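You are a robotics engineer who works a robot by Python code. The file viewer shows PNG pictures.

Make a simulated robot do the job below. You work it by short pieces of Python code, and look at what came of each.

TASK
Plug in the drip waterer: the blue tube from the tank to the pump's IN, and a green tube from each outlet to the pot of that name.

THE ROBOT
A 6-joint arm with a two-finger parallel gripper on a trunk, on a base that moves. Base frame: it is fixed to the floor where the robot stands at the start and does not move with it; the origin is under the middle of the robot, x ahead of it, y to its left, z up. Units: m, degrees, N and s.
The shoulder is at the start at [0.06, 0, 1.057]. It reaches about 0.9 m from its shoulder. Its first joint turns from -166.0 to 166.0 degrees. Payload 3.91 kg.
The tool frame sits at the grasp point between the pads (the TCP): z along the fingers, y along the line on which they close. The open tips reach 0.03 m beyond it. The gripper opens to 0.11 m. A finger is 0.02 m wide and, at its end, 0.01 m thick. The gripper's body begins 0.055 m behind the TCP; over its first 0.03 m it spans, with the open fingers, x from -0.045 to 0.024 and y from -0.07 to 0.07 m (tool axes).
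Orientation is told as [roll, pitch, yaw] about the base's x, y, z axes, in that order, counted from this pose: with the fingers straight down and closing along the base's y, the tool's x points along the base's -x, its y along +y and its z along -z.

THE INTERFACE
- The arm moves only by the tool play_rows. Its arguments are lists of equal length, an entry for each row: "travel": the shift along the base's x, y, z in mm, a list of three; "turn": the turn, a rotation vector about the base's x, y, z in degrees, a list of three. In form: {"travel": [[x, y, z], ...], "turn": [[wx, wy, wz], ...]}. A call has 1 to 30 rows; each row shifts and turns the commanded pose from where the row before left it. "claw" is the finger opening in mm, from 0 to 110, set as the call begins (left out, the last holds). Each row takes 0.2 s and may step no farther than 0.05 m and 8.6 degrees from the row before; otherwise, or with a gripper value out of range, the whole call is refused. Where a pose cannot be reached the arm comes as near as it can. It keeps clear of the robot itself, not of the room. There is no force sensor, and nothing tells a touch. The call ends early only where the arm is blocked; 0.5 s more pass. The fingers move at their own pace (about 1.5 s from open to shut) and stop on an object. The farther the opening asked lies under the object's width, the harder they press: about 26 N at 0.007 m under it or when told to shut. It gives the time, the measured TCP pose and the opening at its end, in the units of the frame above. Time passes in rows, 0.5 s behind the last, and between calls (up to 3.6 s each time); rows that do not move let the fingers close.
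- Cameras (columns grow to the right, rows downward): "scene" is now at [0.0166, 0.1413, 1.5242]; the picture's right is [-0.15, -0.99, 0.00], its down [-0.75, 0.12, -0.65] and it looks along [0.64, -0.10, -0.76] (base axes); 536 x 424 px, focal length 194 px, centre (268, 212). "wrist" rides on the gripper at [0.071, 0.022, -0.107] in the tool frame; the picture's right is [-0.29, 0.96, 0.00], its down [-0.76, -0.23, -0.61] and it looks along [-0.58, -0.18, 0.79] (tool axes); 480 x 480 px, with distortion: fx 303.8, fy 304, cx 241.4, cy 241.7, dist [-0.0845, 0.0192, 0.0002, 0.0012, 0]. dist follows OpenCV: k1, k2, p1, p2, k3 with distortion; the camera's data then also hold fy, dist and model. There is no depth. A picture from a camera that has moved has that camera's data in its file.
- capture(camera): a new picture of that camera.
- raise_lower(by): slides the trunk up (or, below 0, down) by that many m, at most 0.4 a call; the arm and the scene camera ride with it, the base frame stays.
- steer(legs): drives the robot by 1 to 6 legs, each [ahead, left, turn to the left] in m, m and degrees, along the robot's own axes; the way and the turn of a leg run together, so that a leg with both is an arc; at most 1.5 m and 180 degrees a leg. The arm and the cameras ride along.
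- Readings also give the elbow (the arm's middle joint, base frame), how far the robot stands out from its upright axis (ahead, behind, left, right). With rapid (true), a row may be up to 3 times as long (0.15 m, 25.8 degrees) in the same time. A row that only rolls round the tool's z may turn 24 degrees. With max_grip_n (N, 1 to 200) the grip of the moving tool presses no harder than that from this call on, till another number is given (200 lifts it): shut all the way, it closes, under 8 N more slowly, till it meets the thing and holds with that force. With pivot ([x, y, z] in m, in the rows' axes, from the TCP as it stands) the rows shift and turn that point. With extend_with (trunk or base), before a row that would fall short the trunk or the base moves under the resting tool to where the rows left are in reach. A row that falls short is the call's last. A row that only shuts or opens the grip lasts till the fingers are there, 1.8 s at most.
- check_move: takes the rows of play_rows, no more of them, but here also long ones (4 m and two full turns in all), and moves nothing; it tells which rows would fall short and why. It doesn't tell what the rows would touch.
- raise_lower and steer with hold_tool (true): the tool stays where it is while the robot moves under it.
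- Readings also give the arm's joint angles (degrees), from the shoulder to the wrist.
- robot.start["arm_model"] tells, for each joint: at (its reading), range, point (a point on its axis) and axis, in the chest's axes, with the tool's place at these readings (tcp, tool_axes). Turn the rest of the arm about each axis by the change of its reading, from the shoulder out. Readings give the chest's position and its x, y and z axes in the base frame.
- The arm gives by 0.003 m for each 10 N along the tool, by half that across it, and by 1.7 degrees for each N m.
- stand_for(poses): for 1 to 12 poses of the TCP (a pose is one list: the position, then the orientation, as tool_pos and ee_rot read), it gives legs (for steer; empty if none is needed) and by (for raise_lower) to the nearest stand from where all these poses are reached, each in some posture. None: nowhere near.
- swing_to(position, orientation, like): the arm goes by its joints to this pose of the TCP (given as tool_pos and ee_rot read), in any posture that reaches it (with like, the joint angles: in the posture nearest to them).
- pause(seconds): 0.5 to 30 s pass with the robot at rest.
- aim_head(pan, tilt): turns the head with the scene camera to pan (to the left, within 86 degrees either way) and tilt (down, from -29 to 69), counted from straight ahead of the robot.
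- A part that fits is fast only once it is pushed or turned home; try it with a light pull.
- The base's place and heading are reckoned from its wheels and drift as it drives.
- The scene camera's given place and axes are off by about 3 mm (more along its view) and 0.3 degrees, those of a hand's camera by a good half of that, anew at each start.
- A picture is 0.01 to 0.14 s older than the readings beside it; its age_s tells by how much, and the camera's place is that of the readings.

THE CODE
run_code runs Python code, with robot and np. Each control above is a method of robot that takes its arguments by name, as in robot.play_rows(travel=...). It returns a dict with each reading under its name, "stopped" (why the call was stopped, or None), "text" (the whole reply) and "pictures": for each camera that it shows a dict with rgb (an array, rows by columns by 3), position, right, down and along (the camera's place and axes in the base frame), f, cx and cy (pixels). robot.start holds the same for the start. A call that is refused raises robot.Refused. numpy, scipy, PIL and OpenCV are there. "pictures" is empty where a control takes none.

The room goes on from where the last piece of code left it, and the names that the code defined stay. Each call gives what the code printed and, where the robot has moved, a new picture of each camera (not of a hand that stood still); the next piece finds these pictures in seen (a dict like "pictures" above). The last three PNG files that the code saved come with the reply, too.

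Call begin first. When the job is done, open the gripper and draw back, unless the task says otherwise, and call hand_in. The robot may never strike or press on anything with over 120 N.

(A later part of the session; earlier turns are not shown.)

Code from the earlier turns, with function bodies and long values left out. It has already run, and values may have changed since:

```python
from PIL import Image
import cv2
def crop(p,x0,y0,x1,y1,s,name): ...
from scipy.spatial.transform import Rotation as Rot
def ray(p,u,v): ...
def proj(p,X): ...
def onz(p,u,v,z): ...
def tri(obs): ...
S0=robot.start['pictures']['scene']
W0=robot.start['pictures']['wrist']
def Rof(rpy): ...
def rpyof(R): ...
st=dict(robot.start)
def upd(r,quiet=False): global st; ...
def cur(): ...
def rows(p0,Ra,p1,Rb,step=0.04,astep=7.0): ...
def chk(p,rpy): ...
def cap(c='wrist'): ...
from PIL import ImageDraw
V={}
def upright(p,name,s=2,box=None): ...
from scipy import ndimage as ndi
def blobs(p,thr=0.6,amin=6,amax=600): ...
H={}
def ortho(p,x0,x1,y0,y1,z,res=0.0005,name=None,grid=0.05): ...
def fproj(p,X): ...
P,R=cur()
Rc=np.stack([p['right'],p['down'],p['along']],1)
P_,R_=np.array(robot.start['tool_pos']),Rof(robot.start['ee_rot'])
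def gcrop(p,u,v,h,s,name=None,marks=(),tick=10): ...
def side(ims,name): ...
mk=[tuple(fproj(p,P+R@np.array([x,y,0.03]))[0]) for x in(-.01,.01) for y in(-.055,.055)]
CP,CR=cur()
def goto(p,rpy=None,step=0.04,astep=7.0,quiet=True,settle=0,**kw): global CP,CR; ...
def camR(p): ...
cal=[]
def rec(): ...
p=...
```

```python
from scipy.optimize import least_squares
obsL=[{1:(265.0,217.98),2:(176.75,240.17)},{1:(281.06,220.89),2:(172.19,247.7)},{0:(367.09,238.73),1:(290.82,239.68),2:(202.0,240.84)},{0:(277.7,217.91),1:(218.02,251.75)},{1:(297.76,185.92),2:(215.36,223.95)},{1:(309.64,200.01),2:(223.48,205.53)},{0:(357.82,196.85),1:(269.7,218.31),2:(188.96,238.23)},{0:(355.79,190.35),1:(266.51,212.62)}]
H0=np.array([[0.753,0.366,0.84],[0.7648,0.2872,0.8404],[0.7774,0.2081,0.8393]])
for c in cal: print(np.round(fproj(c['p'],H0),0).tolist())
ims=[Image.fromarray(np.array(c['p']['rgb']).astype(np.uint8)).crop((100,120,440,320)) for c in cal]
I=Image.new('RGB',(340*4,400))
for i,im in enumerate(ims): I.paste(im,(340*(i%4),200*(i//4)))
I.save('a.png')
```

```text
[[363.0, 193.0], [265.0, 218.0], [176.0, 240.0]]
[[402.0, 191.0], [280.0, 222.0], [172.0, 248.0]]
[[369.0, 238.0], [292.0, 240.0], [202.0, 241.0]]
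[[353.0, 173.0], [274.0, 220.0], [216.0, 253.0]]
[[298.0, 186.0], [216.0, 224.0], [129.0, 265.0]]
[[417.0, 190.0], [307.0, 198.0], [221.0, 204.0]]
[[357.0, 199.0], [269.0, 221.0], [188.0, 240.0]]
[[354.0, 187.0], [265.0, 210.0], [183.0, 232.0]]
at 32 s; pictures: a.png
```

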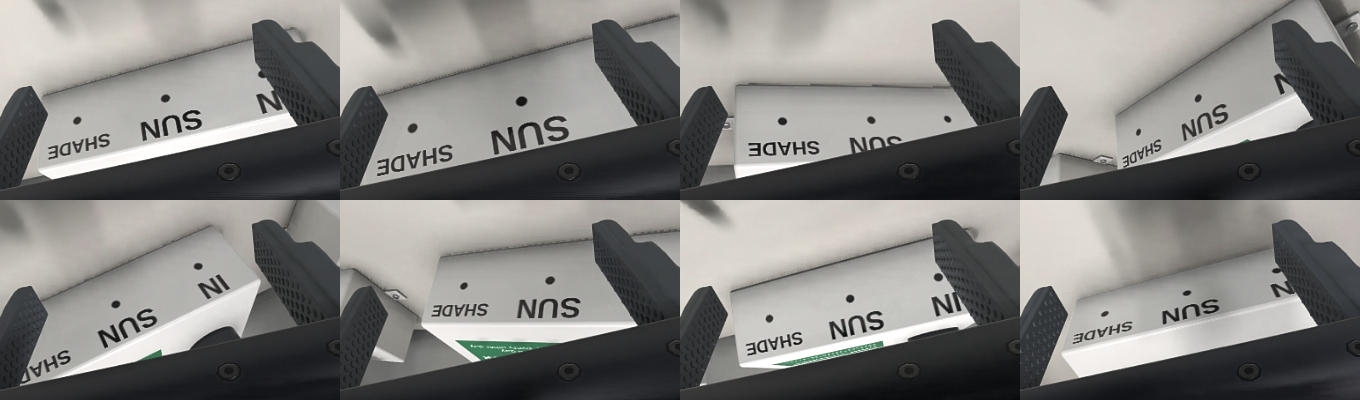

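```python
obsL[3]={1:(277.7,217.91),2:(218.02,251.75)}
obsL[4]={0:(297.76,185.92),1:(215.36,223.95)}
obsL[7]={1:(266.51,212.62)}
def withpose(p,pos,Rc):
    q=dict(p);q['position']=pos;q['right'],q['down'],q['along']=Rc[:,0],Rc[:,1],Rc[:,2];return q
Rct=Rot.from_matrix([c['R'].T@camR(c['p']) for c in cal]).mean().as_matrix()
tct=np.mean([c['R'].T@(c['p']['position']-c['P']) for c in cal],0);print(tct,Rct)
def fit(mode):
    def res(x):
        Hh=x[:9].reshape(3,3);dt=x[9:12];dR=Rot.from_rotvec(x[12:15]).as_matrix();o=[]
        for c,ob in zip(cal,obsL):
            if mode=='cam': pos,Rc=c['p']['position'],camR(c['p'])
            elif mode=='cmd': pos,Rc=c['CP']+c['CR']@tct,c['CR']@Rct
            else: pos,Rc=c['P']+c['R']@tct,c['R']@Rct
            q=withpose(c['p'],pos+Rc@dt,Rc@dR)
            for k,uv in ob.items(): o+=list(fproj(q,Hh[k])[0]-uv)
        return np.r_[o,x[9:12]/0.003,x[12:15]/np.radians(0.4)]
    s=least_squares(res,np.r_[H0.ravel(),np.zeros(6)],x_scale=0.001)
    print(mode,s.x[:9].reshape(3,3),s.x[9:12]*1000,np.degrees(s.x[12:]),'rms',np.sqrt(np.mean(s.fun[:-6]**2)));print(np.round(s.fun[:-6],1))
for m in('cam','cmd','meas'): fit(m)
```

```text
[ 0.0717  0.0201 -0.1058] [[-0.2893 -0.7606 -0.5812]
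 [ 0.9572 -0.2297 -0.1758]
 [ 0.0002 -0.6072  0.7945]]
cam [[0.7577 0.3698 0.8358]
 [0.7702 0.2898 0.836 ]
 [0.7809 0.2095 0.8367]] [ 1.9971 -0.8758  0.6576] [ 0.0074 -0.1395 -0.227 ] rms 0.5734267453988257
[ 0.8  0.1  0.8 -0.   0.   0.3  1.  -0.1 -0.1 -0.  -0.8  0.4 -0.9  0.3
 -0.7  0.1 -0.8  0.2 -0.  -0.1  0.4  0.2  0.1 -1.7 -0.3 -1.3  0.1  0.1
  0.   0.5 -0.   0.9  0.3  0.1]
cmd [[0.7517 0.3709 0.8407]
 [0.7657 0.2933 0.8393]
 [0.7777 0.2135 0.8389]] [ 0.4185 -0.7539 -0.1648] [-0.2131  0.1401  0.1415] rms 0.5900906031508788
[-1.9 -0.7 -1.2 -0.6  0.  -0.3  0.3 -0.1 -0.1  0.3 -0.2  0.5 -0.2  0.3
 -0.5  0.7  0.1  0.5 -0.2 -0.3  1.  -0.  -0.1 -0.6  0.3 -0.2  0.1  0.1
  0.9 -0.2  0.7  0.   0.9  0.8]
meas [[0.7571 0.3694 0.8393]
 [0.7693 0.29   0.8393]
 [0.7803 0.2105 0.8396]] [1.1738 0.1788 0.8139] [-0.2235  0.1603  0.0001] rms 0.4479979947228102
[-1.  -0.5 -0.5 -0.5 -0.2 -0.6  0.1 -0.4 -0.1 -0.7 -0.4 -0.1 -0.3  0.1
 -0.  -0.2 -0.2 -0.2 -0.1  0.4  0.4  0.8  0.3  0.5  0.6  0.4  0.3  0.3
  0.2  0.6  0.2  0.8  0.8 -0.5]
at 32 s; pictures: none, as the robot has not moved
```

```python
# re-anchor the tracked commanded pose on the mean offset
off=np.mean([c['P']-c['CP'] for c in cal],0);dRo=Rot.from_matrix([c['R']@c['CR'].T for c in cal]).mean();print(off,dRo.as_rotvec(degrees=True))
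print(Rot.from_matrix([c['CR'].T@c['R'] for c in cal]).mean().as_rotvec(degrees=True))
CP=CP+off;CR=dRo.as_matrix()@CR
ZP=0.8025
def colmask(im,col):
    im=im.astype(float);r,g,b=im[...,0],im[...,1],im[...,2]
    return ((b-r)/(b+r+10)>0.22)&(b-r>30) if col=='b' else ((g-r)/(g+r+10)>0.17)&(g-b>12)
def plugs(p,c,col,h=0.05,z=None,name=None,res=0.0002):
    z=z or ZP
    im=ortho(p,c[0]-h,c[0]+h,c[1]-h,c[1]+h,z,res,None,0)
    m=ndi.binary_fill_holes(colmask(im,col))
    k=int(0.0055/res);se=cv2.getStructuringElement(cv2.MORPH_ELLIPSE,(2*k+1,2*k+1))
    mo=cv2.morphologyEx(m.astype(np.uint8),cv2.MORPH_OPEN,se)
    L,n=ndi.label(mo);out=[];I=Image.fromarray(im);d=ImageDraw.Draw(I)
    for i in range(1,n+1):
        rr,cc=np.nonzero(L==i)
        if len(rr)*res*res<2e-4: continue
        X=np.stack([c[0]+h-rr*res,c[1]+h-cc*res],1);mu=X.mean(0)
        w,v=np.linalg.eigh(np.cov((X-mu).T));a=v[:,1]
        def samp(q):
            r_,c_=int((c[0]+h-q[0])/res),int((c[1]+h-q[1])/res)
            return m[r_,c_] if 0<=r_<m.shape[0] and 0<=c_<m.shape[1] else 0
        if samp(mu+a*0.0215)>samp(mu-a*0.0215): a=-a
        # refine the direction on the straight sides
        for it in range(3):
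            nrm=np.array([-a[1],a[0]]);s=(X-mu)@a;t=(X-mu)@nrm
            bs=np.arange(-0.008,0.0081,0.001);mid=[(t[abs(s-b)<0.0005].max()+t[abs(s-b)<0.0005].min())/2 for b in bs]
            k1,k0=np.polyfit(bs,mid,1);mu=mu+nrm*k0;a=a+nrm*k1;a/=np.linalg.norm(a)
        out.append(dict(c=np.r_[mu,z],yaw=np.degrees(np.arctan2(a[1],a[0])),len=np.ptp(s),wid=np.ptp(t[abs(s)<0.005])))
        f=lambda q:((c[1]+h-q[1])/res,(c[0]+h-q[0])/res)
        d.line([f(mu),f(mu+a*0.027)],fill=(255,0,0))
    if name: I.save(name)
    out.sort(key=lambda o:np.linalg.norm(o['c'][:2]-c[:2]))
    return out
TILT=22
def toolfor(c,yaw,off=(0,0,0.024),tilt=None):
    R=Rof([0,-(TILT if tilt is None else tilt),yaw]);return np.array(c)-R@np.array(off),R
goto([0.58,0.1,1.0],[0,-22,0])
P,R=toolfor([0.556,-0.254,0.90],-92);print(chk(P,rpyof(R)))
goto(P,R,claw=50,settle=2,quiet=False);pa=cap()
print(plugs(pa,[0.556,-0.254],'b',0.06,name='a.png'))
P,R=toolfor([0.556,-0.254,0.85],-92);goto(P,R,settle=2,quiet=False);pb=cap()
print(plugs(pb,[0.556,-0.254],'b',0.06,name='b.png'))
```

```text
[ 0.0024 -0.0035 -0.0007] [-0.0961 -0.036  -0.1268]
[ 0.1621 -0.0398  0.0588]
every row is in reach
t 37.3 pos [0.5533, -0.2438, 0.9226] rot [-0.2, -21.6, -91.8] w 0.0504 j [18.7, 49.1, 0.0, 73.1, -25.9, 54.3, 87.8] stop None
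[{'c': array([ 0.5578, -0.2476,  0.8025]), 'yaw': np.float64(-94.59849055184495), 'len': np.float64(0.035989418879869645), 'wid': np.float64(0.015070890478439073)}, {'c': array([ 0.518 , -0.2444,  0.8025]), 'yaw': np.float64(-94.92228398539936), 'len': np.float64(0.03596631558513612), 'wid': np.float64(0.015579504812483838)}]
t 38.3 pos [0.554, -0.2422, 0.8711] rot [-0.2, -21.6, -91.8] w 0.0504 j [18.6, 54.3, 0.0, 74.0, -28.1, 48.9, 91.3] stop None
[{'c': array([ 0.5568, -0.251 ,  0.8025]), 'yaw': np.float64(-94.76944447502105), 'len': np.float64(0.039347189628487655), 'wid': np.float64(0.015413195225982768)}, {'c': array([ 0.5161, -0.2478,  0.8025]), 'yaw': np.float64(-94.67001153679044), 'len': np.float64(0.03887499950601937), 'wid': np.float64(0.016305114552060497)}]
at 38 s; pictures: scene, wrist, a.png, b.png
```

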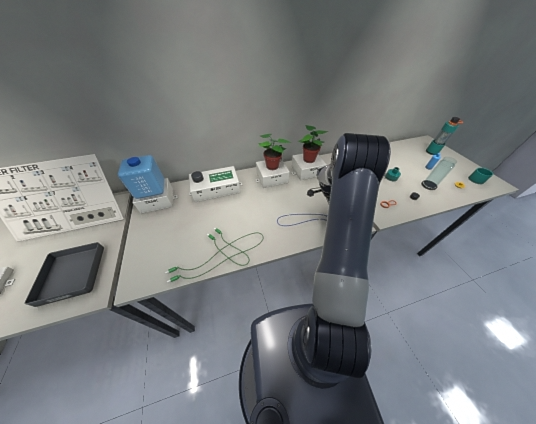

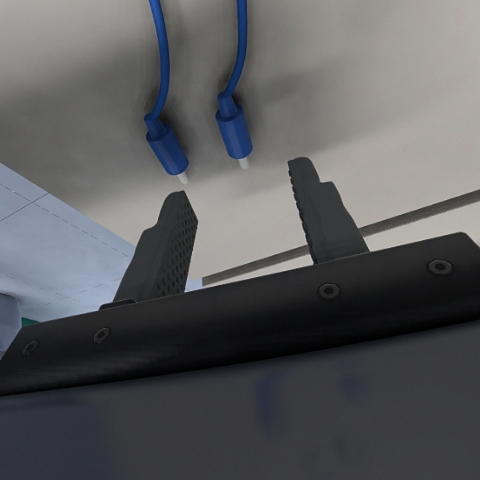

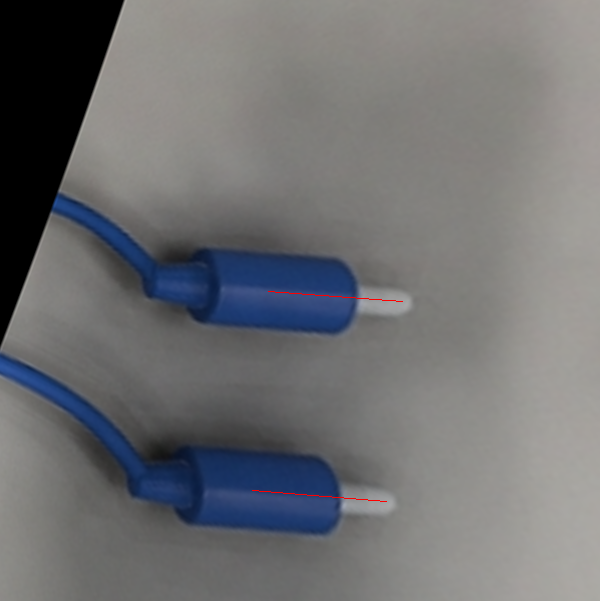

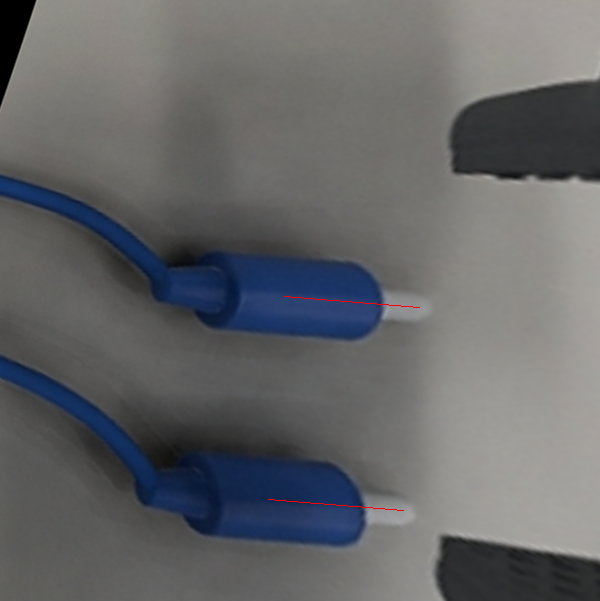

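```python
def triplug(views,c,col):
    ob=[]
    for p in views:
        o=plugs(p,c,col,0.035)
        if o: ob.append((p,*fproj(p,o[0]['c'])[0]))
    return tri(ob)
print(triplug([V['t1'],pa,pb,W0],[0.556,-0.254],'b'))
print(triplug([V['t1'],pa,pb],[0.556,-0.254],'b'))
print(triplug([V['t1'],pa,pb],[0.516,-0.25],'b'))
print(triplug([V['t3'],V['t4'],V['t5'],V['a']],[0.527,0.317],'g'))
print(triplug([V['t2'],V['t3'],V['t5']],[0.555,0.283],'g'))
```

```text
(array([ 0.557 , -0.249 ,  0.8035]), [array([1.5, 1.1]), array([-0.4,  3. ]), array([-0.7, -1.6]), array([-0.3, -0.2])])
(array([ 0.5568, -0.2507,  0.8005]), [array([0.5, 0.3]), array([-0.,  3.]), array([-0.4, -2.5])])
(array([ 0.5167, -0.2469,  0.8019]), [array([ 1. , -0.1]), array([0.2, 3.2]), array([ 0.3, -2. ])])
(array([0.532 , 0.3065, 0.7999]), [array([-2.5,  8.6]), array([-11.9,   7.6]), array([-3. ,  5.8]), array([ 22.1, -31. ])])
(array([0.5485, 0.2838, 0.8096]), [array([-0.4, -0.8]), array([0.8, 0.3]), array([-0.5,  0.5])])
at 38 s; pictures: none, as the robot has not moved
```

```python
def dirv(yaw): return np.array([np.cos(np.radians(yaw)),np.sin(np.radians(yaw)),0])
def latv(yaw): return dirv(yaw+90)
c=np.array([0.5567,-0.2495,0.805]);yaw=-94.7
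P,R=toolfor(c-0.003*dirv(yaw),yaw,(0,0,0.0265));print(P)
goto([P[0],P[1],0.85],R,claw=32,settle=4,quiet=False)
seq=[]
def bodypix(p,col,near):
    m=ndi.binary_fill_holes(colmask(np.array(p['rgb']),col));se=cv2.getStructuringElement(cv2.MORPH_ELLIPSE,(17,17))
    L,n=ndi.label(cv2.morphologyEx(m.astype(np.uint8),cv2.MORPH_OPEN,se))
    cs=[np.array(ndi.center_of_mass(L==i))[::-1] for i in range(1,n+1)]
    return min(cs,key=lambda q:np.linalg.norm(q-near))
for z in (0.85,0.845,0.84):
    goto([P[0],P[1],z],R,settle=1);p=cap();seq.append((z,p))
    print(z,st['tool_pos'],p['position'],bodypix(p,'b',[235,170]),[(o['c'],round(o['yaw'],1),round(o['wid'],4)) for o in plugs(p,c,'b',0.03)])
gcrop(p,235,185,80,6,'a.png')
```

```text
[ 0.5578 -0.2366  0.8296]
t 39.4 pos [0.5548, -0.2347, 0.8495] rot [-0.4, -21.6, -94.3] w 0.0325 j [17.6, 56.9, 0.0, 73.4, -28.8, 48.5, 95.8] stop None
0.85 [0.5548, -0.2347, 0.8496] [ 0.586  -0.1327  0.922 ] [240.4879 168.3979] [(array([ 0.5556, -0.2517,  0.8025]), np.float64(-95.3), np.float64(0.0155))]
0.845 [0.5559, -0.2346, 0.8439] [ 0.5858 -0.1321  0.916 ] [241.2625 176.9363] [(array([ 0.5553, -0.2519,  0.8025]), np.float64(-94.8), np.float64(0.0154))]
0.84 [0.5569, -0.2338, 0.8393] [ 0.5868 -0.1316  0.9132] [239.7689 184.6495] [(array([ 0.5543, -0.2543,  0.8025]), np.float64(85.1), np.float64(0.0157))]
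at 41 s; pictures: scene, wrist, a.png
```

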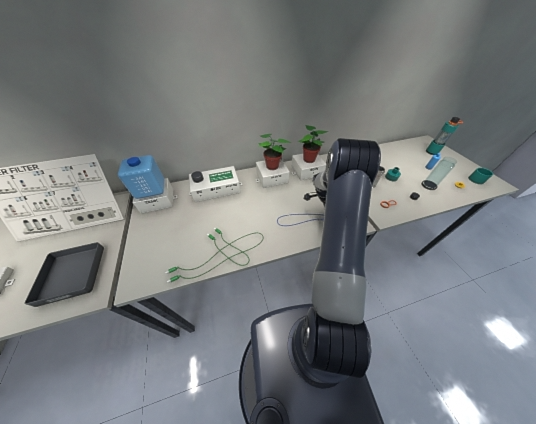

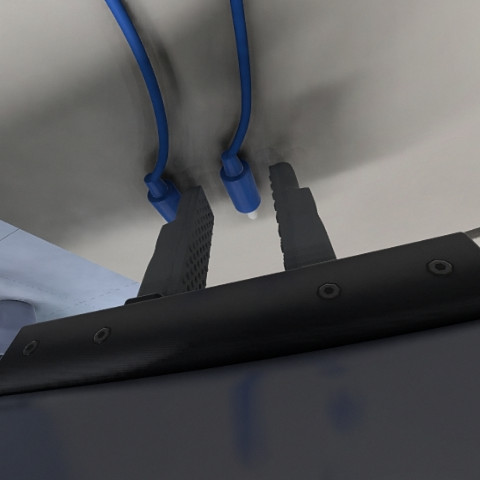

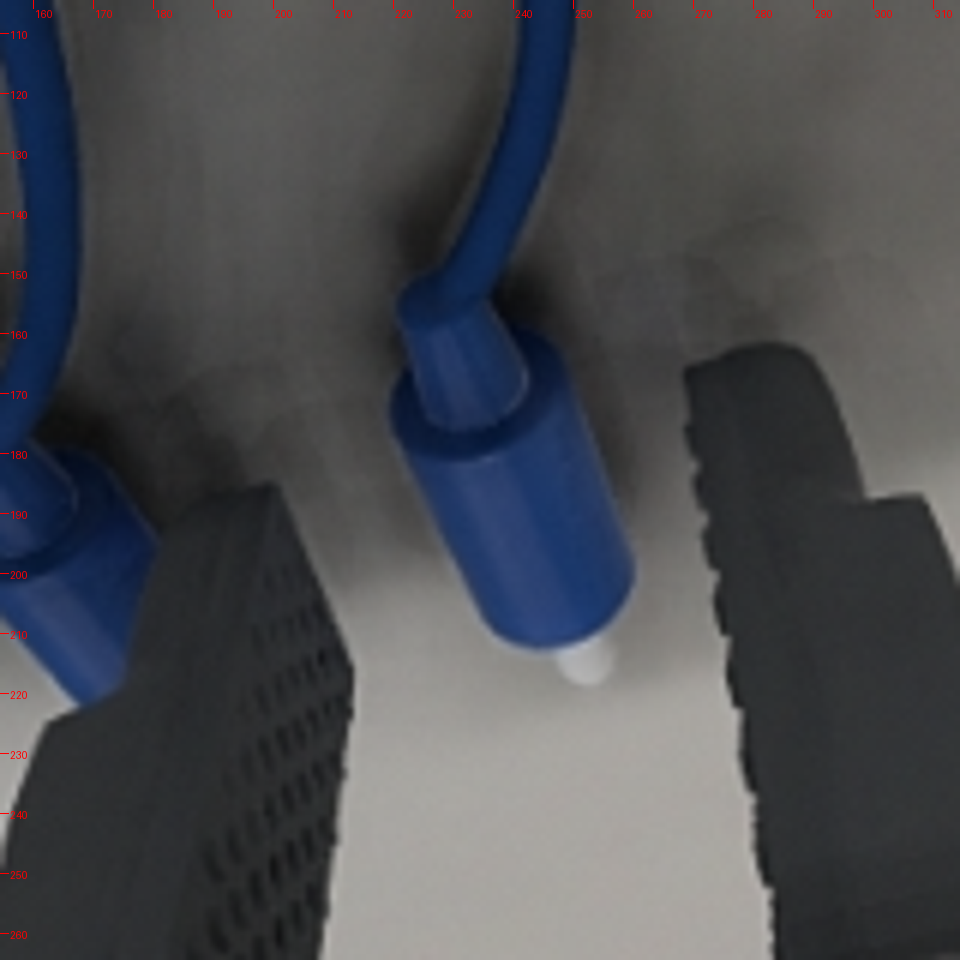

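```python
for z in (0.837,0.835,0.833,0.831,0.829):
    goto([P[0],P[1],z],R,settle=1);p=cap();seq.append((z,p))
    print(z,st['tool_pos'],st['ee_rot'],p['position'],bodypix(p,'b',[240,190]))
side([gcrop(q,235,195,60,4) for z,q in seq[-3:]],'a.png')
```

```text
0.837 [0.5565, -0.2347, 0.8372] [-0.4, -21.6, -94.3] [ 0.5872 -0.1335  0.9101] [240.1346 187.2167]
0.835 [0.5557, -0.2358, 0.8348] [-0.4, -21.6, -94.3] [ 0.5864 -0.1334  0.9064] [241.7664 191.0524]
0.833 [0.5554, -0.2347, 0.8331] [-0.4, -21.6, -94.2] [ 0.5877 -0.1328  0.9041] [241.6421 196.1614]
0.831 [0.5574, -0.2338, 0.8316] [-0.3, -21.6, -94.2] [ 0.5882 -0.133   0.9039] [240.1276 196.0322]
0.829 [0.5574, -0.2338, 0.8316] [-0.1, -21.6, -94.3] [ 0.5876 -0.1324  0.9042] [240.2696 196.2847]
at 44 s; pictures: scene, wrist, a.png
```

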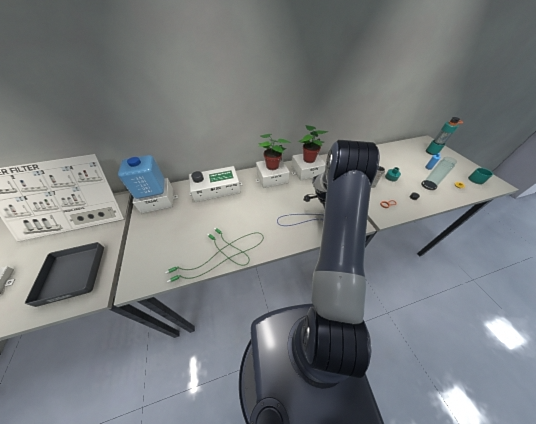

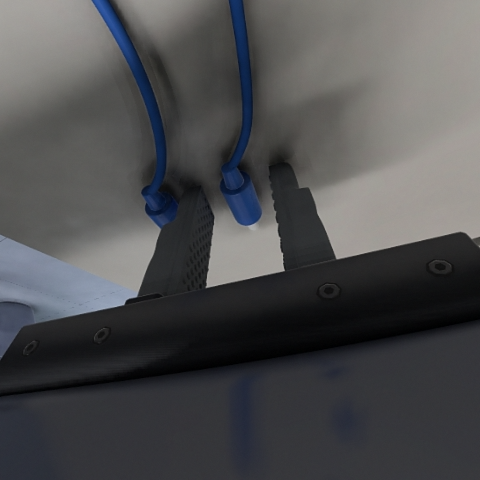

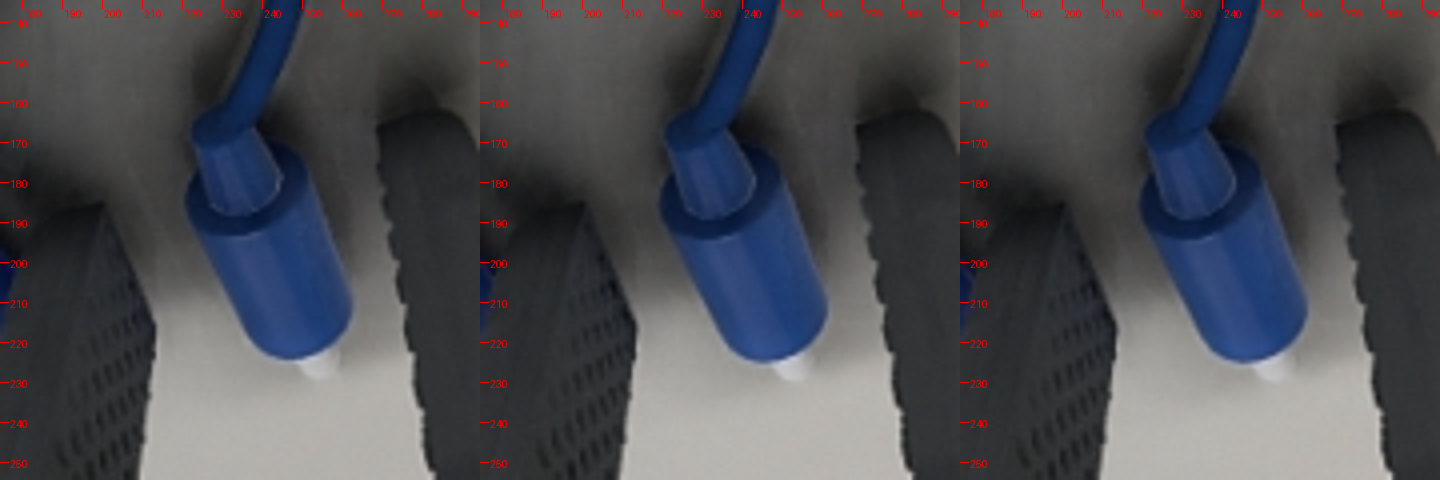

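```python
ZT=0.800;ZP=0.8075
goto([P[0],P[1],0.8335],R,settle=1);p=cap();print(st['tool_pos'],bodypix(p,'b',[240,190]))
print(plugs(p,c,'b',0.03),P)
def grip(w,**kw):
    r=upd(robot.play_rows(travel=[[0,0,0]],turn=[[0,0,0]],claw=w,**kw));return r
grip(0);p1=cap();print(bodypix(p1,'b',[240,190]))
goto([P[0],P[1],0.87],R,step=0.015,settle=1,quiet=False);p2=cap();print(bodypix(p2,'b',[240,190]))
side([gcrop(q,240,195,60,4) for q in (p,p1,p2)],'a.png')
```

```text
[0.5568, -0.2366, 0.831] [239.9589 193.5056]
[{'c': array([ 0.5562, -0.2477,  0.8075]), 'yaw': np.float64(-94.67513068123695), 'len': np.float64(0.041568258663790325), 'wid': np.float64(0.014998996364953325)}] [ 0.5578 -0.2366  0.8296]
t 45.1 pos [0.5567, -0.2365, 0.8314] rot [-0.3, -21.8, -94.3] w 0.0133 j [17.7, 59.0, 0.0, 72.8, -29.4, 47.2, 96.6] stop None
[235.6012 191.171 ]
t 46.1 pos [0.5578, -0.2346, 0.8706] rot [-0.3, -21.8, -94.3] w 0.0 j [17.5, 54.9, 0.0, 72.9, -27.7, 50.7, 94.3] stop None
[220.7237 151.3909]
at 46 s; pictures: scene, wrist, a.png
```

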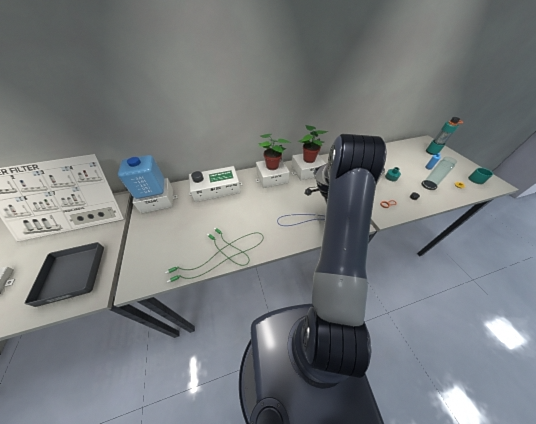

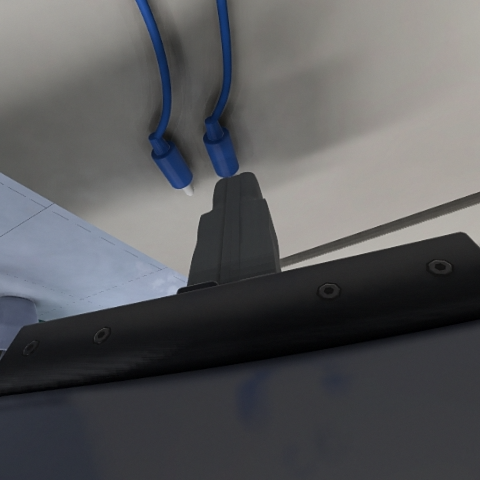

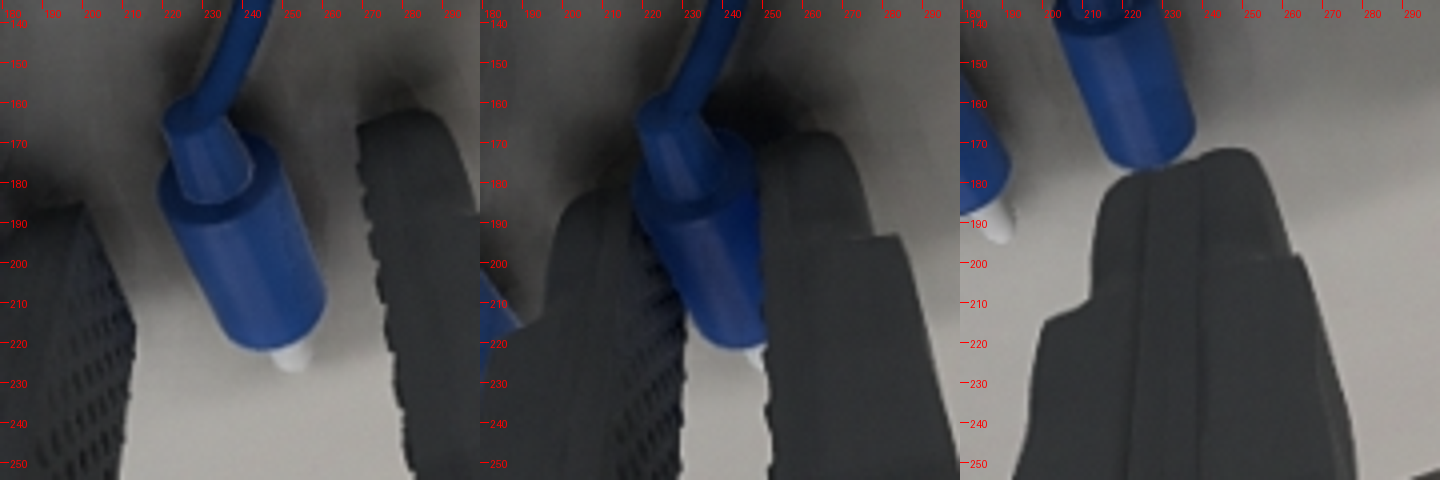

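```python
goto([P[0],P[1],0.95],R,claw=110)
for k,(pos,rpy) in dict(s1=([0.68,0.10,1.08],[0,-30,-62]),s2=([0.62,-0.1,1.08],[0,-30,8]),s3=([0.64,0.25,1.06],[0,-30,75]),s4=([0.52,0.45,1.0],[0,-35,35])).items():
    t=chk(pos,rpy);print(k,t[:200])
    if not t.startswith('every'): break
    goto(pos,rpy,settle=1,quiet=False);V[k]=cap()
ims=[]
for k in('s1','s2','s3','s4'):
    if k in V: ims.append(Image.fromarray(np.array(V[k]['rgb']).astype(np.uint8)).resize((960,960),Image.BICUBIC).crop((0,100,960,720)))
for i,n in zip(range(0,4,2),('a.png','b.png')):
    if ims[i:i+2]: side(ims[i:i+2],n)
```

```text
s1 every row is in reach
t 50.3 pos [0.6781, 0.1023, 1.0789] rot [-0.1, -29.9, -61.9] w 0.1101 j [-18.5, 51.6, 0.0, 41.8, -29.7, 82.3, 83.4] stop None
s2 every row is in reach
t 53.6 pos [0.6199, -0.0986, 1.0785] rot [0.0, -29.9, 7.9] w 0.1101 j [13.9, 30.4, 0.0, 76.9, 15.1, 45.6, -29.8] stop None
s3 every row is in reach
t 56.9 pos [0.6407, 0.2526, 1.0588] rot [0.1, -29.9, 75.1] w 0.1101 j [-15.5, 47.7, 0.0, 52.3, 28.1, 66.7, -68.0] stop None
s4 every row is in reach
t 58.9 pos [0.517, 0.4515, 0.9985] rot [-0.5, -34.8, 35.4] w 0.1101 j [-47.0, 44.8, 0.0, 70.1, -13.9, 31.5, 21.5] stop None
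at 59 s; pictures: scene, wrist, a.png, b.png
```

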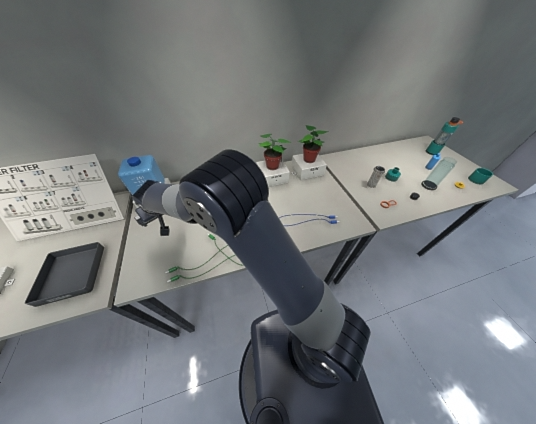

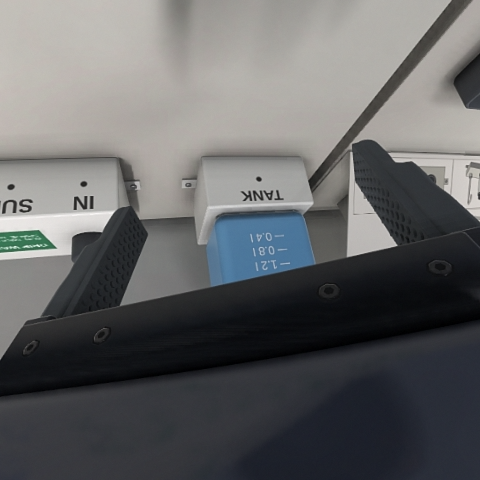

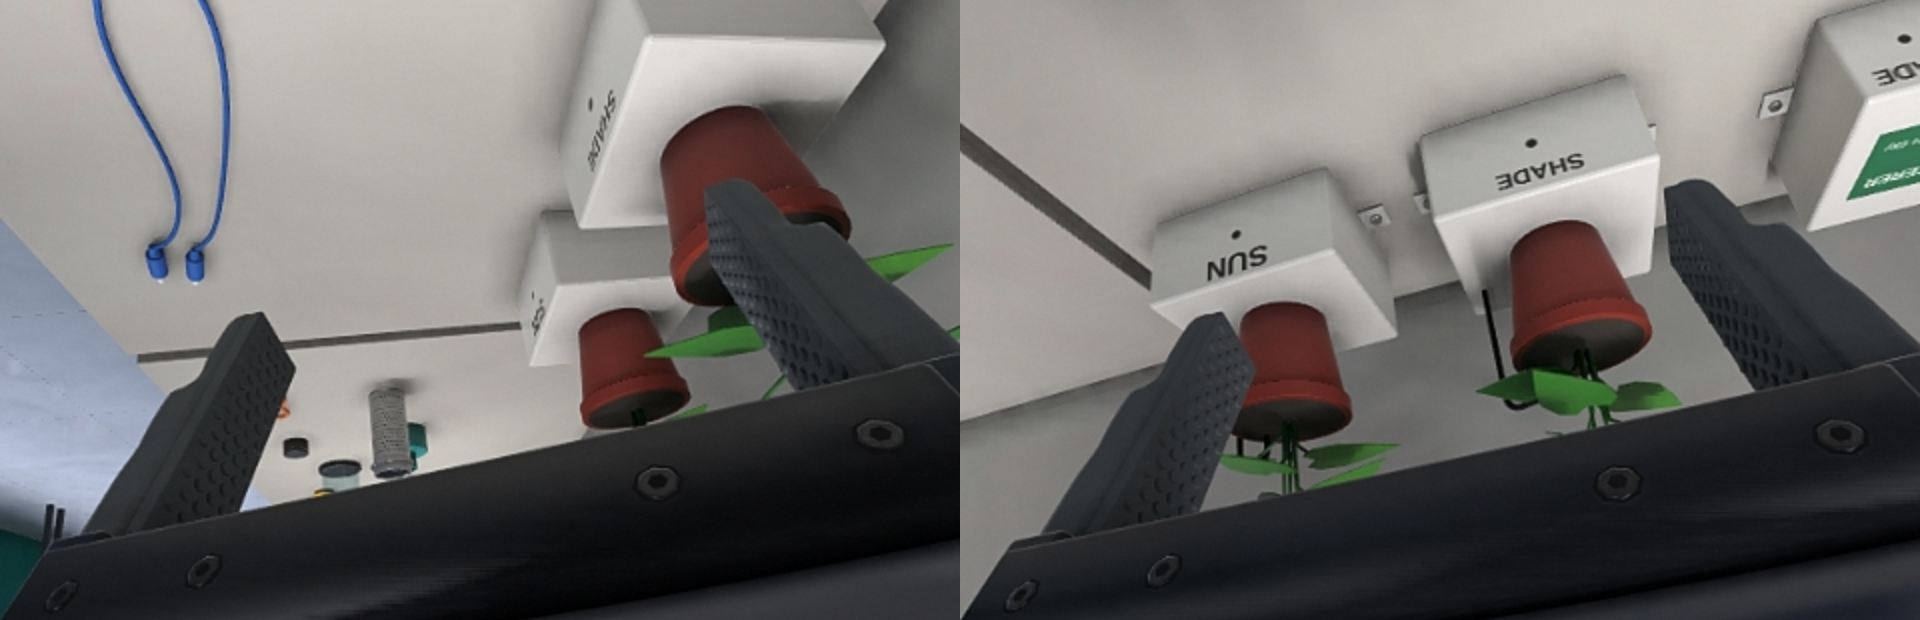

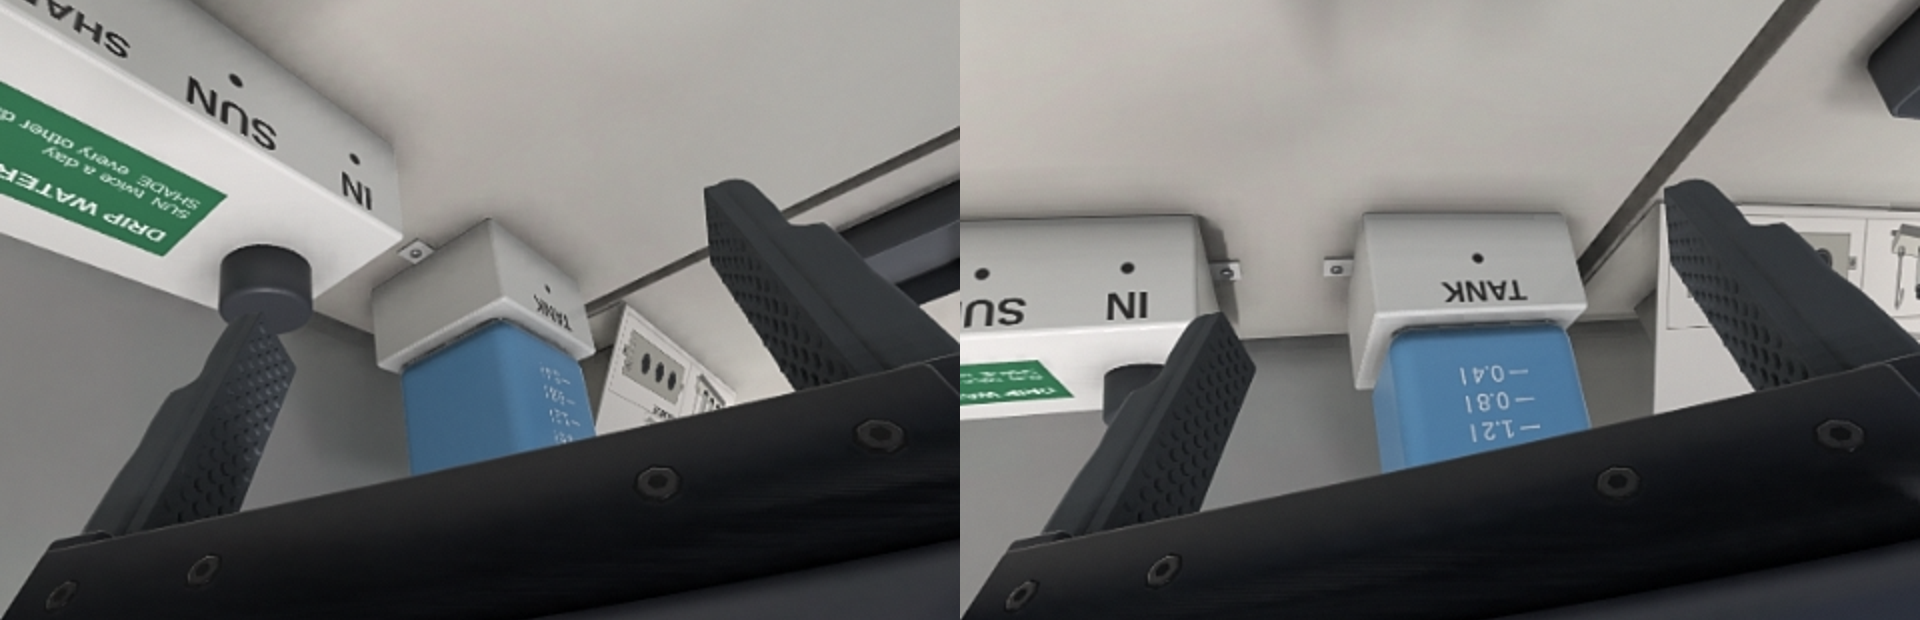

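```python
def D(k,x,y): return (V[k],(x%960)/2-.25,(y+100)/2-.25)
print('tank hole',tri([D('s3',547,289),D('s4',1477,258)]))
print('stand top corner',tri([D('s3',506,297),D('s4',1380,315)]))
print('stand top corner2',tri([D('s3',592,352),D('s4',1586,308)]))
for x,y in((1365,213),(1564,213)): print('stand bottom',onz(*D('s4',x,y),0.8))
for x,y in((1420,327),(1545,322)): print('tank bottom front edge',onz(*D('s4',x,y),0.875))
print('tank text',tri([D('s3',545,372),D('s4',1465,373)]),tri([D('s3',556,417),D('s4',1475,433)]))
print('shade hole',tri([D('s1',590,104),D('s2',1531,143),(V['pot1'],178.17,205.62)]))
print('shade top corners',tri([D('s1',648,38),D('s2',1659,155)]),tri([D('s1',582,226),D('s2',1438,218)]))
print('sun stem',tri([D('s1',638,414),D('s2',1288,428)]))
print('leaf',tri([D('s1',644,356),D('s2',1573,413)]))
for x,y in((581,410),(690,395)): print('rim',onz(*D('s1',x,y),0.955))
for x,y in((1511,360),(1651,328),(1575,315)): print('rim',onz(*D('s2',x,y),0.955))
```

```text
tank hole (array([0.7284, 0.5858, 0.8367]), [array([ 0. , -0.2]), array([0.1, 0.2])])
stand top corner (array([0.7389, 0.514 , 0.8756]), [array([0.1, 0.4]), array([-0.2, -0.4])])
stand top corner2 (array([0.7222, 0.6608, 0.8748]), [array([0.1, 0.5]), array([-0.3, -0.6])])
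stand bottom [0.7375 0.5129 0.8   ]
stand bottom [0.7164 0.6592 0.8   ]
tank bottom front edge [0.7583 0.5482 0.875 ]
tank bottom front edge [0.7471 0.6417 0.875 ]
tank text (array([0.7391, 0.5667, 0.9185]), [array([-0.2, -1.1]), array([0.6, 1.2])]) (array([0.7372, 0.565 , 0.9588]), [array([-0.2, -0.8]), array([0.4, 1. ])])
shade hole (array([ 0.8152, -0.0284,  0.8361]), [array([-0. ,  0.8]), array([-0.3,  0.1]), array([ 1. , -0.8])])
shade top corners (array([0.8069, 0.0463, 0.8739]), [array([-0.2, -0.3]), array([-0.1,  0.3])]) (array([ 0.8284, -0.0989,  0.8737]), [array([-0.3, -0.4]), array([-0. ,  0.6])])
sun stem (array([ 0.9186, -0.2394,  0.9655]), [array([0.1, 0.2]), array([-0. , -0.2])])
leaf (array([ 0.8136, -0.0426,  1.0182]), [array([4.6, 9.7]), array([  0.5, -10.3])])
rim [ 0.8691 -0.2482  0.955 ]
rim [ 0.9672 -0.2256  0.955 ]
rim [ 0.8949 -0.0664  0.955 ]
rim [0.8848 0.0322 0.955 ]
rim [ 0.8454 -0.0244  0.955 ]
at 59 s; pictures: none, as the robot has not moved
```

```python
TILT=15
def plugs(p,c,col,h=0.05,z=None,name=None,res=0.0002,hint=None):
    z=z or ZP
    im=ortho(p,c[0]-h,c[0]+h,c[1]-h,c[1]+h,z,res,None,0)
    m=ndi.binary_fill_holes(colmask(im,col))
    k=int(0.006/res);se=cv2.getStructuringElement(cv2.MORPH_ELLIPSE,(2*k+1,2*k+1))
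    mo=cv2.morphologyEx(m.astype(np.uint8),cv2.MORPH_OPEN,se)
    L,n=ndi.label(mo);out=[];I=Image.fromarray(im);d=ImageDraw.Draw(I)
    for i in range(1,n+1):
        rr,cc=np.nonzero(L==i)
        if len(rr)*res*res<2.5e-4: continue
        X=np.stack([c[0]+h-rr*res,c[1]+h-cc*res],1);mu=X.mean(0)
        w,v=np.linalg.eigh(np.cov((X-mu).T));a=v[:,1]
        def samp(q):
            r_,c_=int((c[0]+h-q[0])/res),int((c[1]+h-q[1])/res)
            return int(m[r_,c_]) if 0<=r_<m.shape[0] and 0<=c_<m.shape[1] else 0
        if hint is not None:
            if a@dirv(hint)[:2]<0: a=-a
        elif sum(samp(mu+a*q)-samp(mu-a*q) for q in np.arange(0.016,0.028,0.001))>0: a=-a
        try:
          for it in range(3):
            nrm=np.array([-a[1],a[0]]);s=(X-mu)@a;t=(X-mu)@nrm
            bs=np.arange(-0.008,0.0081,0.001);mid=[(t[abs(s-b)<0.0005].max()+t[abs(s-b)<0.0005].min())/2 for b in bs]
            k1,k0=np.polyfit(bs,mid,1);mu=mu+nrm*k0;a=a+nrm*k1;a/=np.linalg.norm(a)
        except ValueError: continue
        out.append(dict(c=np.r_[mu,z],yaw=round(float(np.degrees(np.arctan2(a[1],a[0]))),1),len=round(float(np.ptp(s)),4),wid=round(float(np.ptp(t[abs(s)<0.005])),4)))
        f=lambda q:((c[1]+h-q[1])/res,(c[0]+h-q[0])/res)
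        d.line([f(mu),f(mu+a*0.027)],fill=(255,0,0))
    if name: I.save(name)
    out.sort(key=lambda o:np.linalg.norm(o['c'][:2]-np.array(c[:2])))
    return out
def hover(c,yaw,dz,back=0.007,**kw):
    P,R=toolfor(np.array([c[0],c[1],ZP])-back*dirv(yaw),yaw,(0,0,0.025))
    P=P+[0,0,dz]
    goto(P,R,settle=2,**kw);return P,R
goto([0.56,0.1,1.0],[0,-15,-20])
P,R=hover([0.552,-0.248],-94,0.06,claw=34)
p=cap();o=plugs(p,[0.552,-0.248],'b',0.06,name='a.png');print(o)
P,R=hover(o[0]['c'],o[0]['yaw'],0.025)
p=cap();o=plugs(p,o[0]['c'],'b',0.06,name='b.png',hint=-94);print(o,P,st['tool_pos'])
```

```text
[{'c': array([ 0.5495, -0.2474,  0.8075]), 'yaw': -98.0, 'len': 0.0356, 'wid': 0.0147}, {'c': array([ 0.5194, -0.2437,  0.8075]), 'yaw': -94.3, 'len': 0.0349, 'wid': 0.0152}]
[{'c': array([ 0.5484, -0.2486,  0.8075]), 'yaw': -98.7, 'len': 0.0381, 'wid': 0.0151}] [ 0.5513 -0.2341  0.8566] [0.5498, -0.233, 0.8551]
at 65 s; pictures: scene, wrist, a.png, b.png
```

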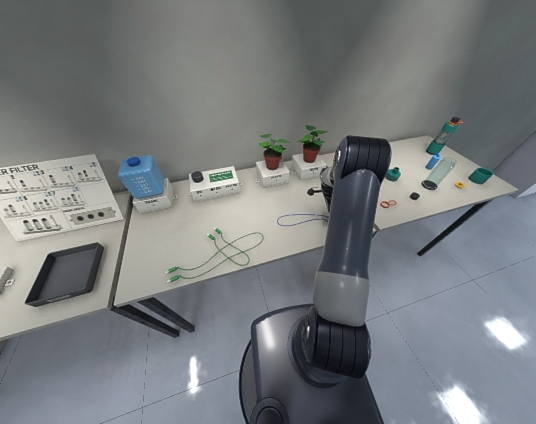

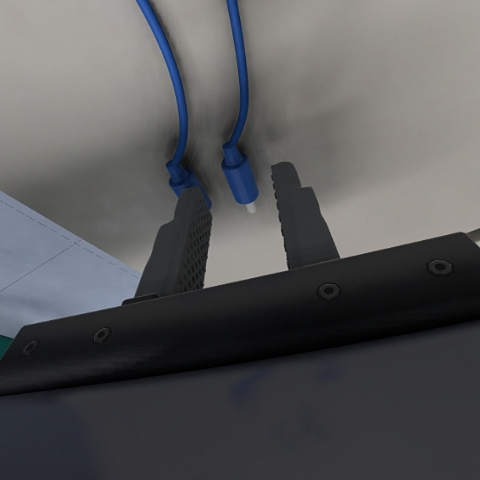

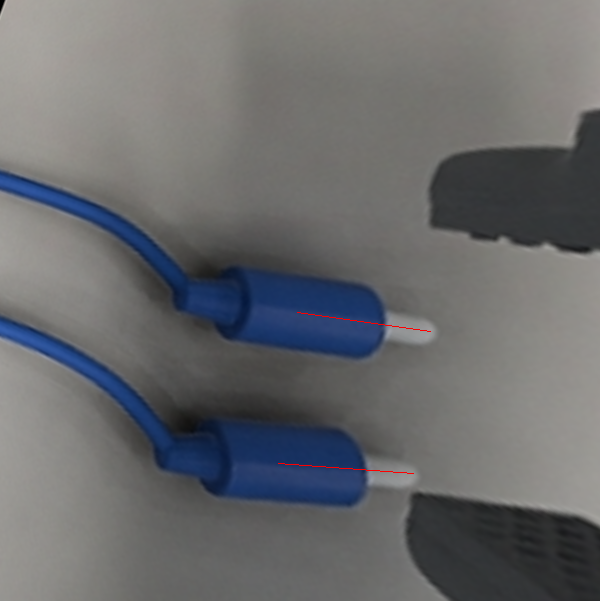

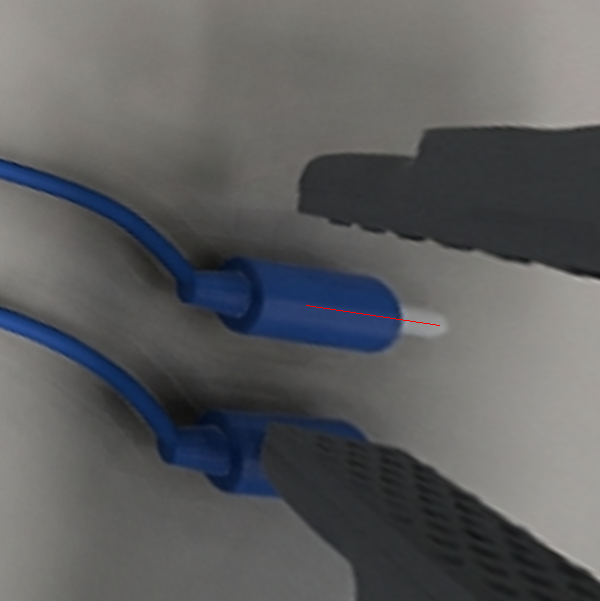

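```python
c=o[0]['c']+[0.0012,0,0];yaw=-98.4
P,R=hover(c,yaw,0.016,back=0.006,claw=23)
p0=cap()
goto([P[0],P[1],0.838],R,step=0.005,settle=1);p1=cap();print(st['tool_pos'],bodypix(p1,'b',[240,190]))
side([gcrop(q,235,200,60,5) for q in (p0,p1)],'a.png')
```

```text
[0.5504, -0.2355, 0.837] [241.3799 197.2841]
at 67 s; pictures: scene, wrist, a.png
```

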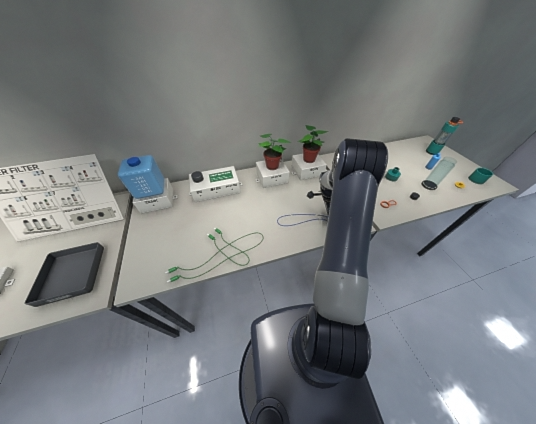

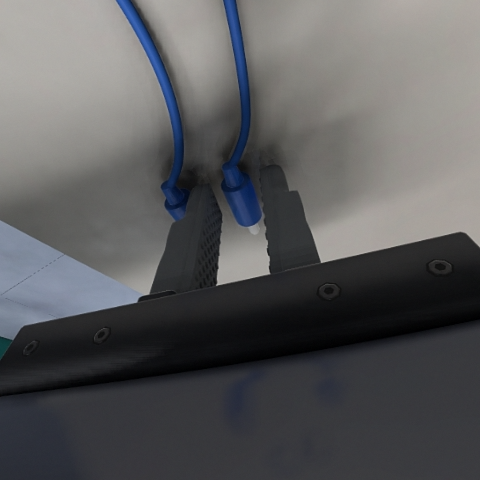

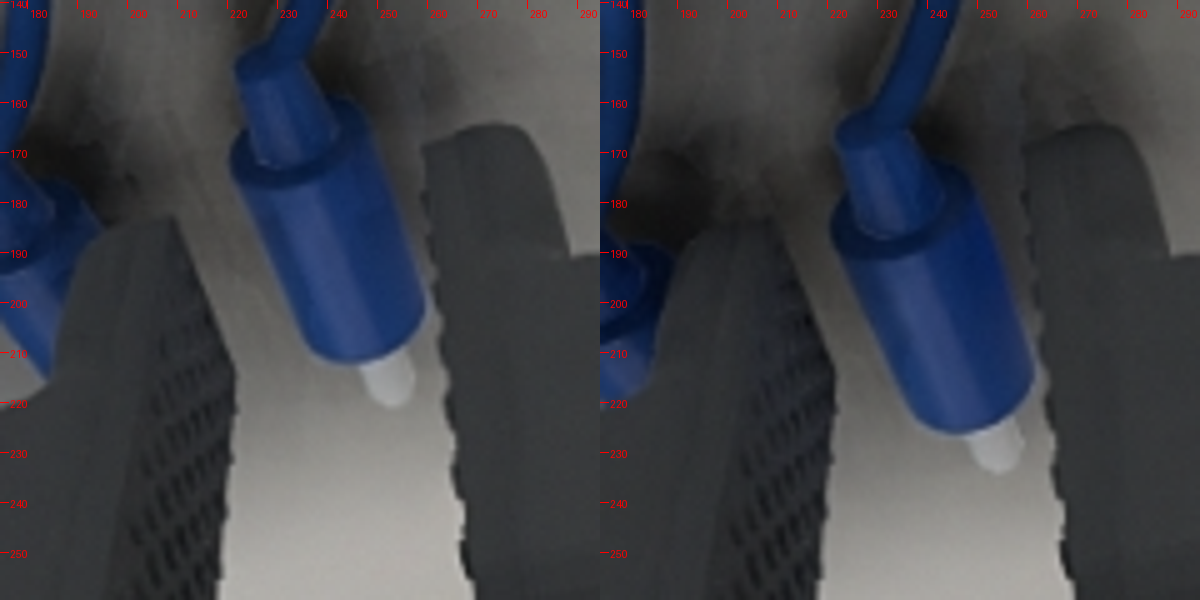

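```python
ims=[]
for z in (0.835,0.833,0.832):
    goto([P[0],P[1],z],R,settle=1);p=cap();print(z,st['tool_pos'],bodypix(p,'b',[240,190]))
ims.append(p);Gopen=p
grip(0);ims.append(cap())
for z in (0.836,0.842):
    goto([P[0],P[1],z],R,step=0.002,settle=1,quiet=False);ims.append(cap())
side([gcrop(q,238,205,50,4) for q in ims],'a.png')
```

```text
0.835 [0.5499, -0.2348, 0.8343] [241.261  200.2338]
0.833 [0.5506, -0.2356, 0.8316] [241.9801 203.3858]
0.832 [0.5505, -0.2355, 0.8312] [242.1805 203.8055]
t 68.8 pos [0.5508, -0.2354, 0.8312] rot [-0.2, -14.7, -98.3] w 0.0137 j [20.2, 58.6, 0.0, 72.1, -19.6, 48.1, 91.1] stop None
t 69.7 pos [0.5497, -0.2346, 0.8343] rot [-0.4, -14.7, -98.3] w 0.0137 j [20.2, 58.4, 0.0, 72.0, -19.4, 48.5, 91.0] stop None
t 70.8 pos [0.5523, -0.236, 0.8411] rot [-0.4, -14.7, -98.3] w 0.0137 j [20.2, 57.7, 0.0, 71.9, -19.2, 49.3, 90.6] stop None
at 71 s; pictures: scene, wrist, a.png
```

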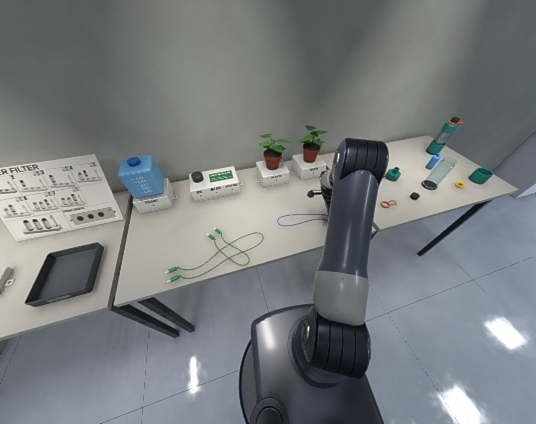

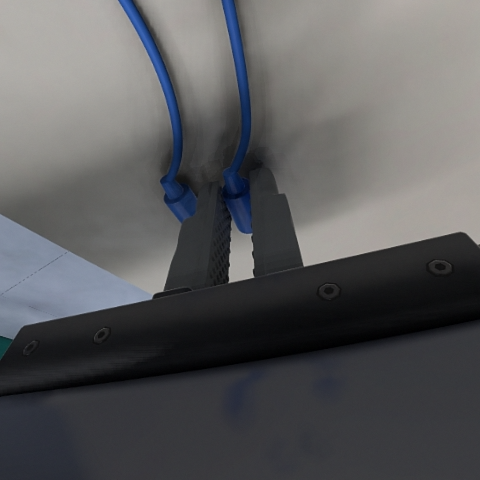

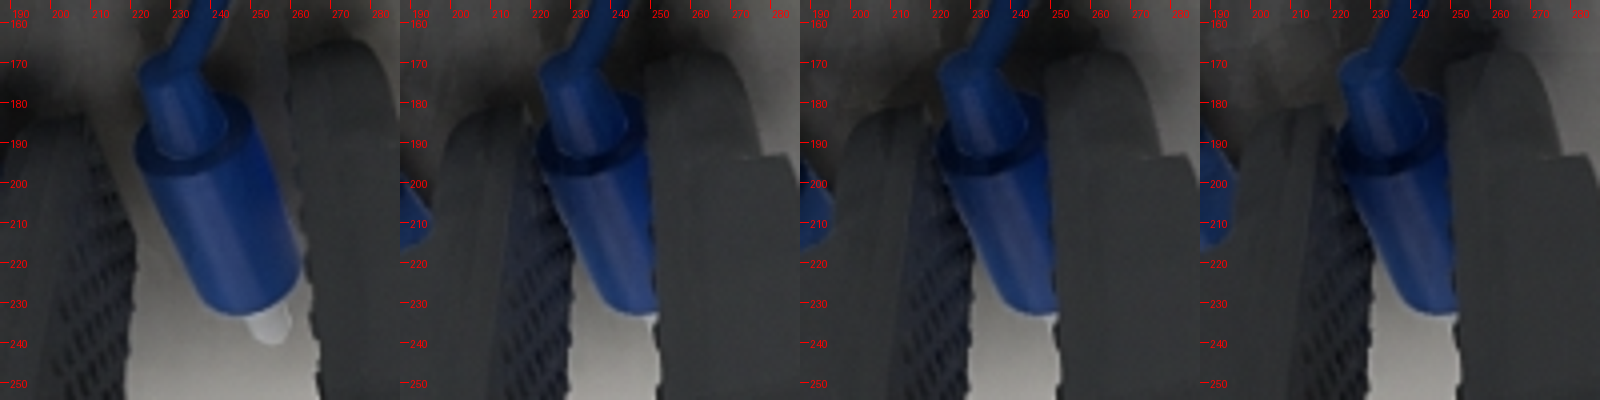

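```python
for uv in((191,330),(177,335),(325,286),(335,283)): print('leg',onz(S0,*uv,0))
print(plugs(Gopen,c,'b',0.04,name='b.png',hint=-98),Gopen['position'])
goto([P[0],P[1],0.92],R,step=0.01,settle=1,quiet=False);p1=cap()
goto([0.64,-0.2,0.94],[0,-15,-50],step=0.02,astep=5,quiet=False)
goto([0.66,-0.05,0.94],[0,-15,8],step=0.02,astep=5,quiet=False);p2=cap()
side([gcrop(q,238,205,50,4) for q in (ims[-1],p1,p2)],'a.png')
```

```text
leg [0.3412 0.6201 0.    ]
leg [0.3257 0.7099 0.    ]
leg [ 0.4865 -0.381   0.    ]
leg [ 0.497  -0.4667  0.    ]
[{'c': array([ 0.5488, -0.2486,  0.8075]), 'yaw': -100.4, 'len': 0.0389, 'wid': 0.0153}] [ 0.587  -0.1452  0.9155]
t 73.0 pos [0.5498, -0.2349, 0.9187] rot [-0.2, -14.7, -98.3] w 0.0137 j [20.2, 49.6, 0.0, 71.4, -17.2, 57.4, 87.3] stop None
t 75.5 pos [0.6389, -0.1983, 0.9387] rot [-0.2, -14.8, -49.8] w 0.0136 j [16.2, 52.9, 0.0, 61.0, -10.2, 54.1, 38.7] stop None
t 78.3 pos [0.6597, -0.0486, 0.9401] rot [0.1, -14.8, 8.0] w 0.0137 j [6.0, 50.4, 0.0, 65.5, 4.8, 49.9, -16.6] stop None
at 78 s; pictures: scene, wrist, b.png, a.png
```

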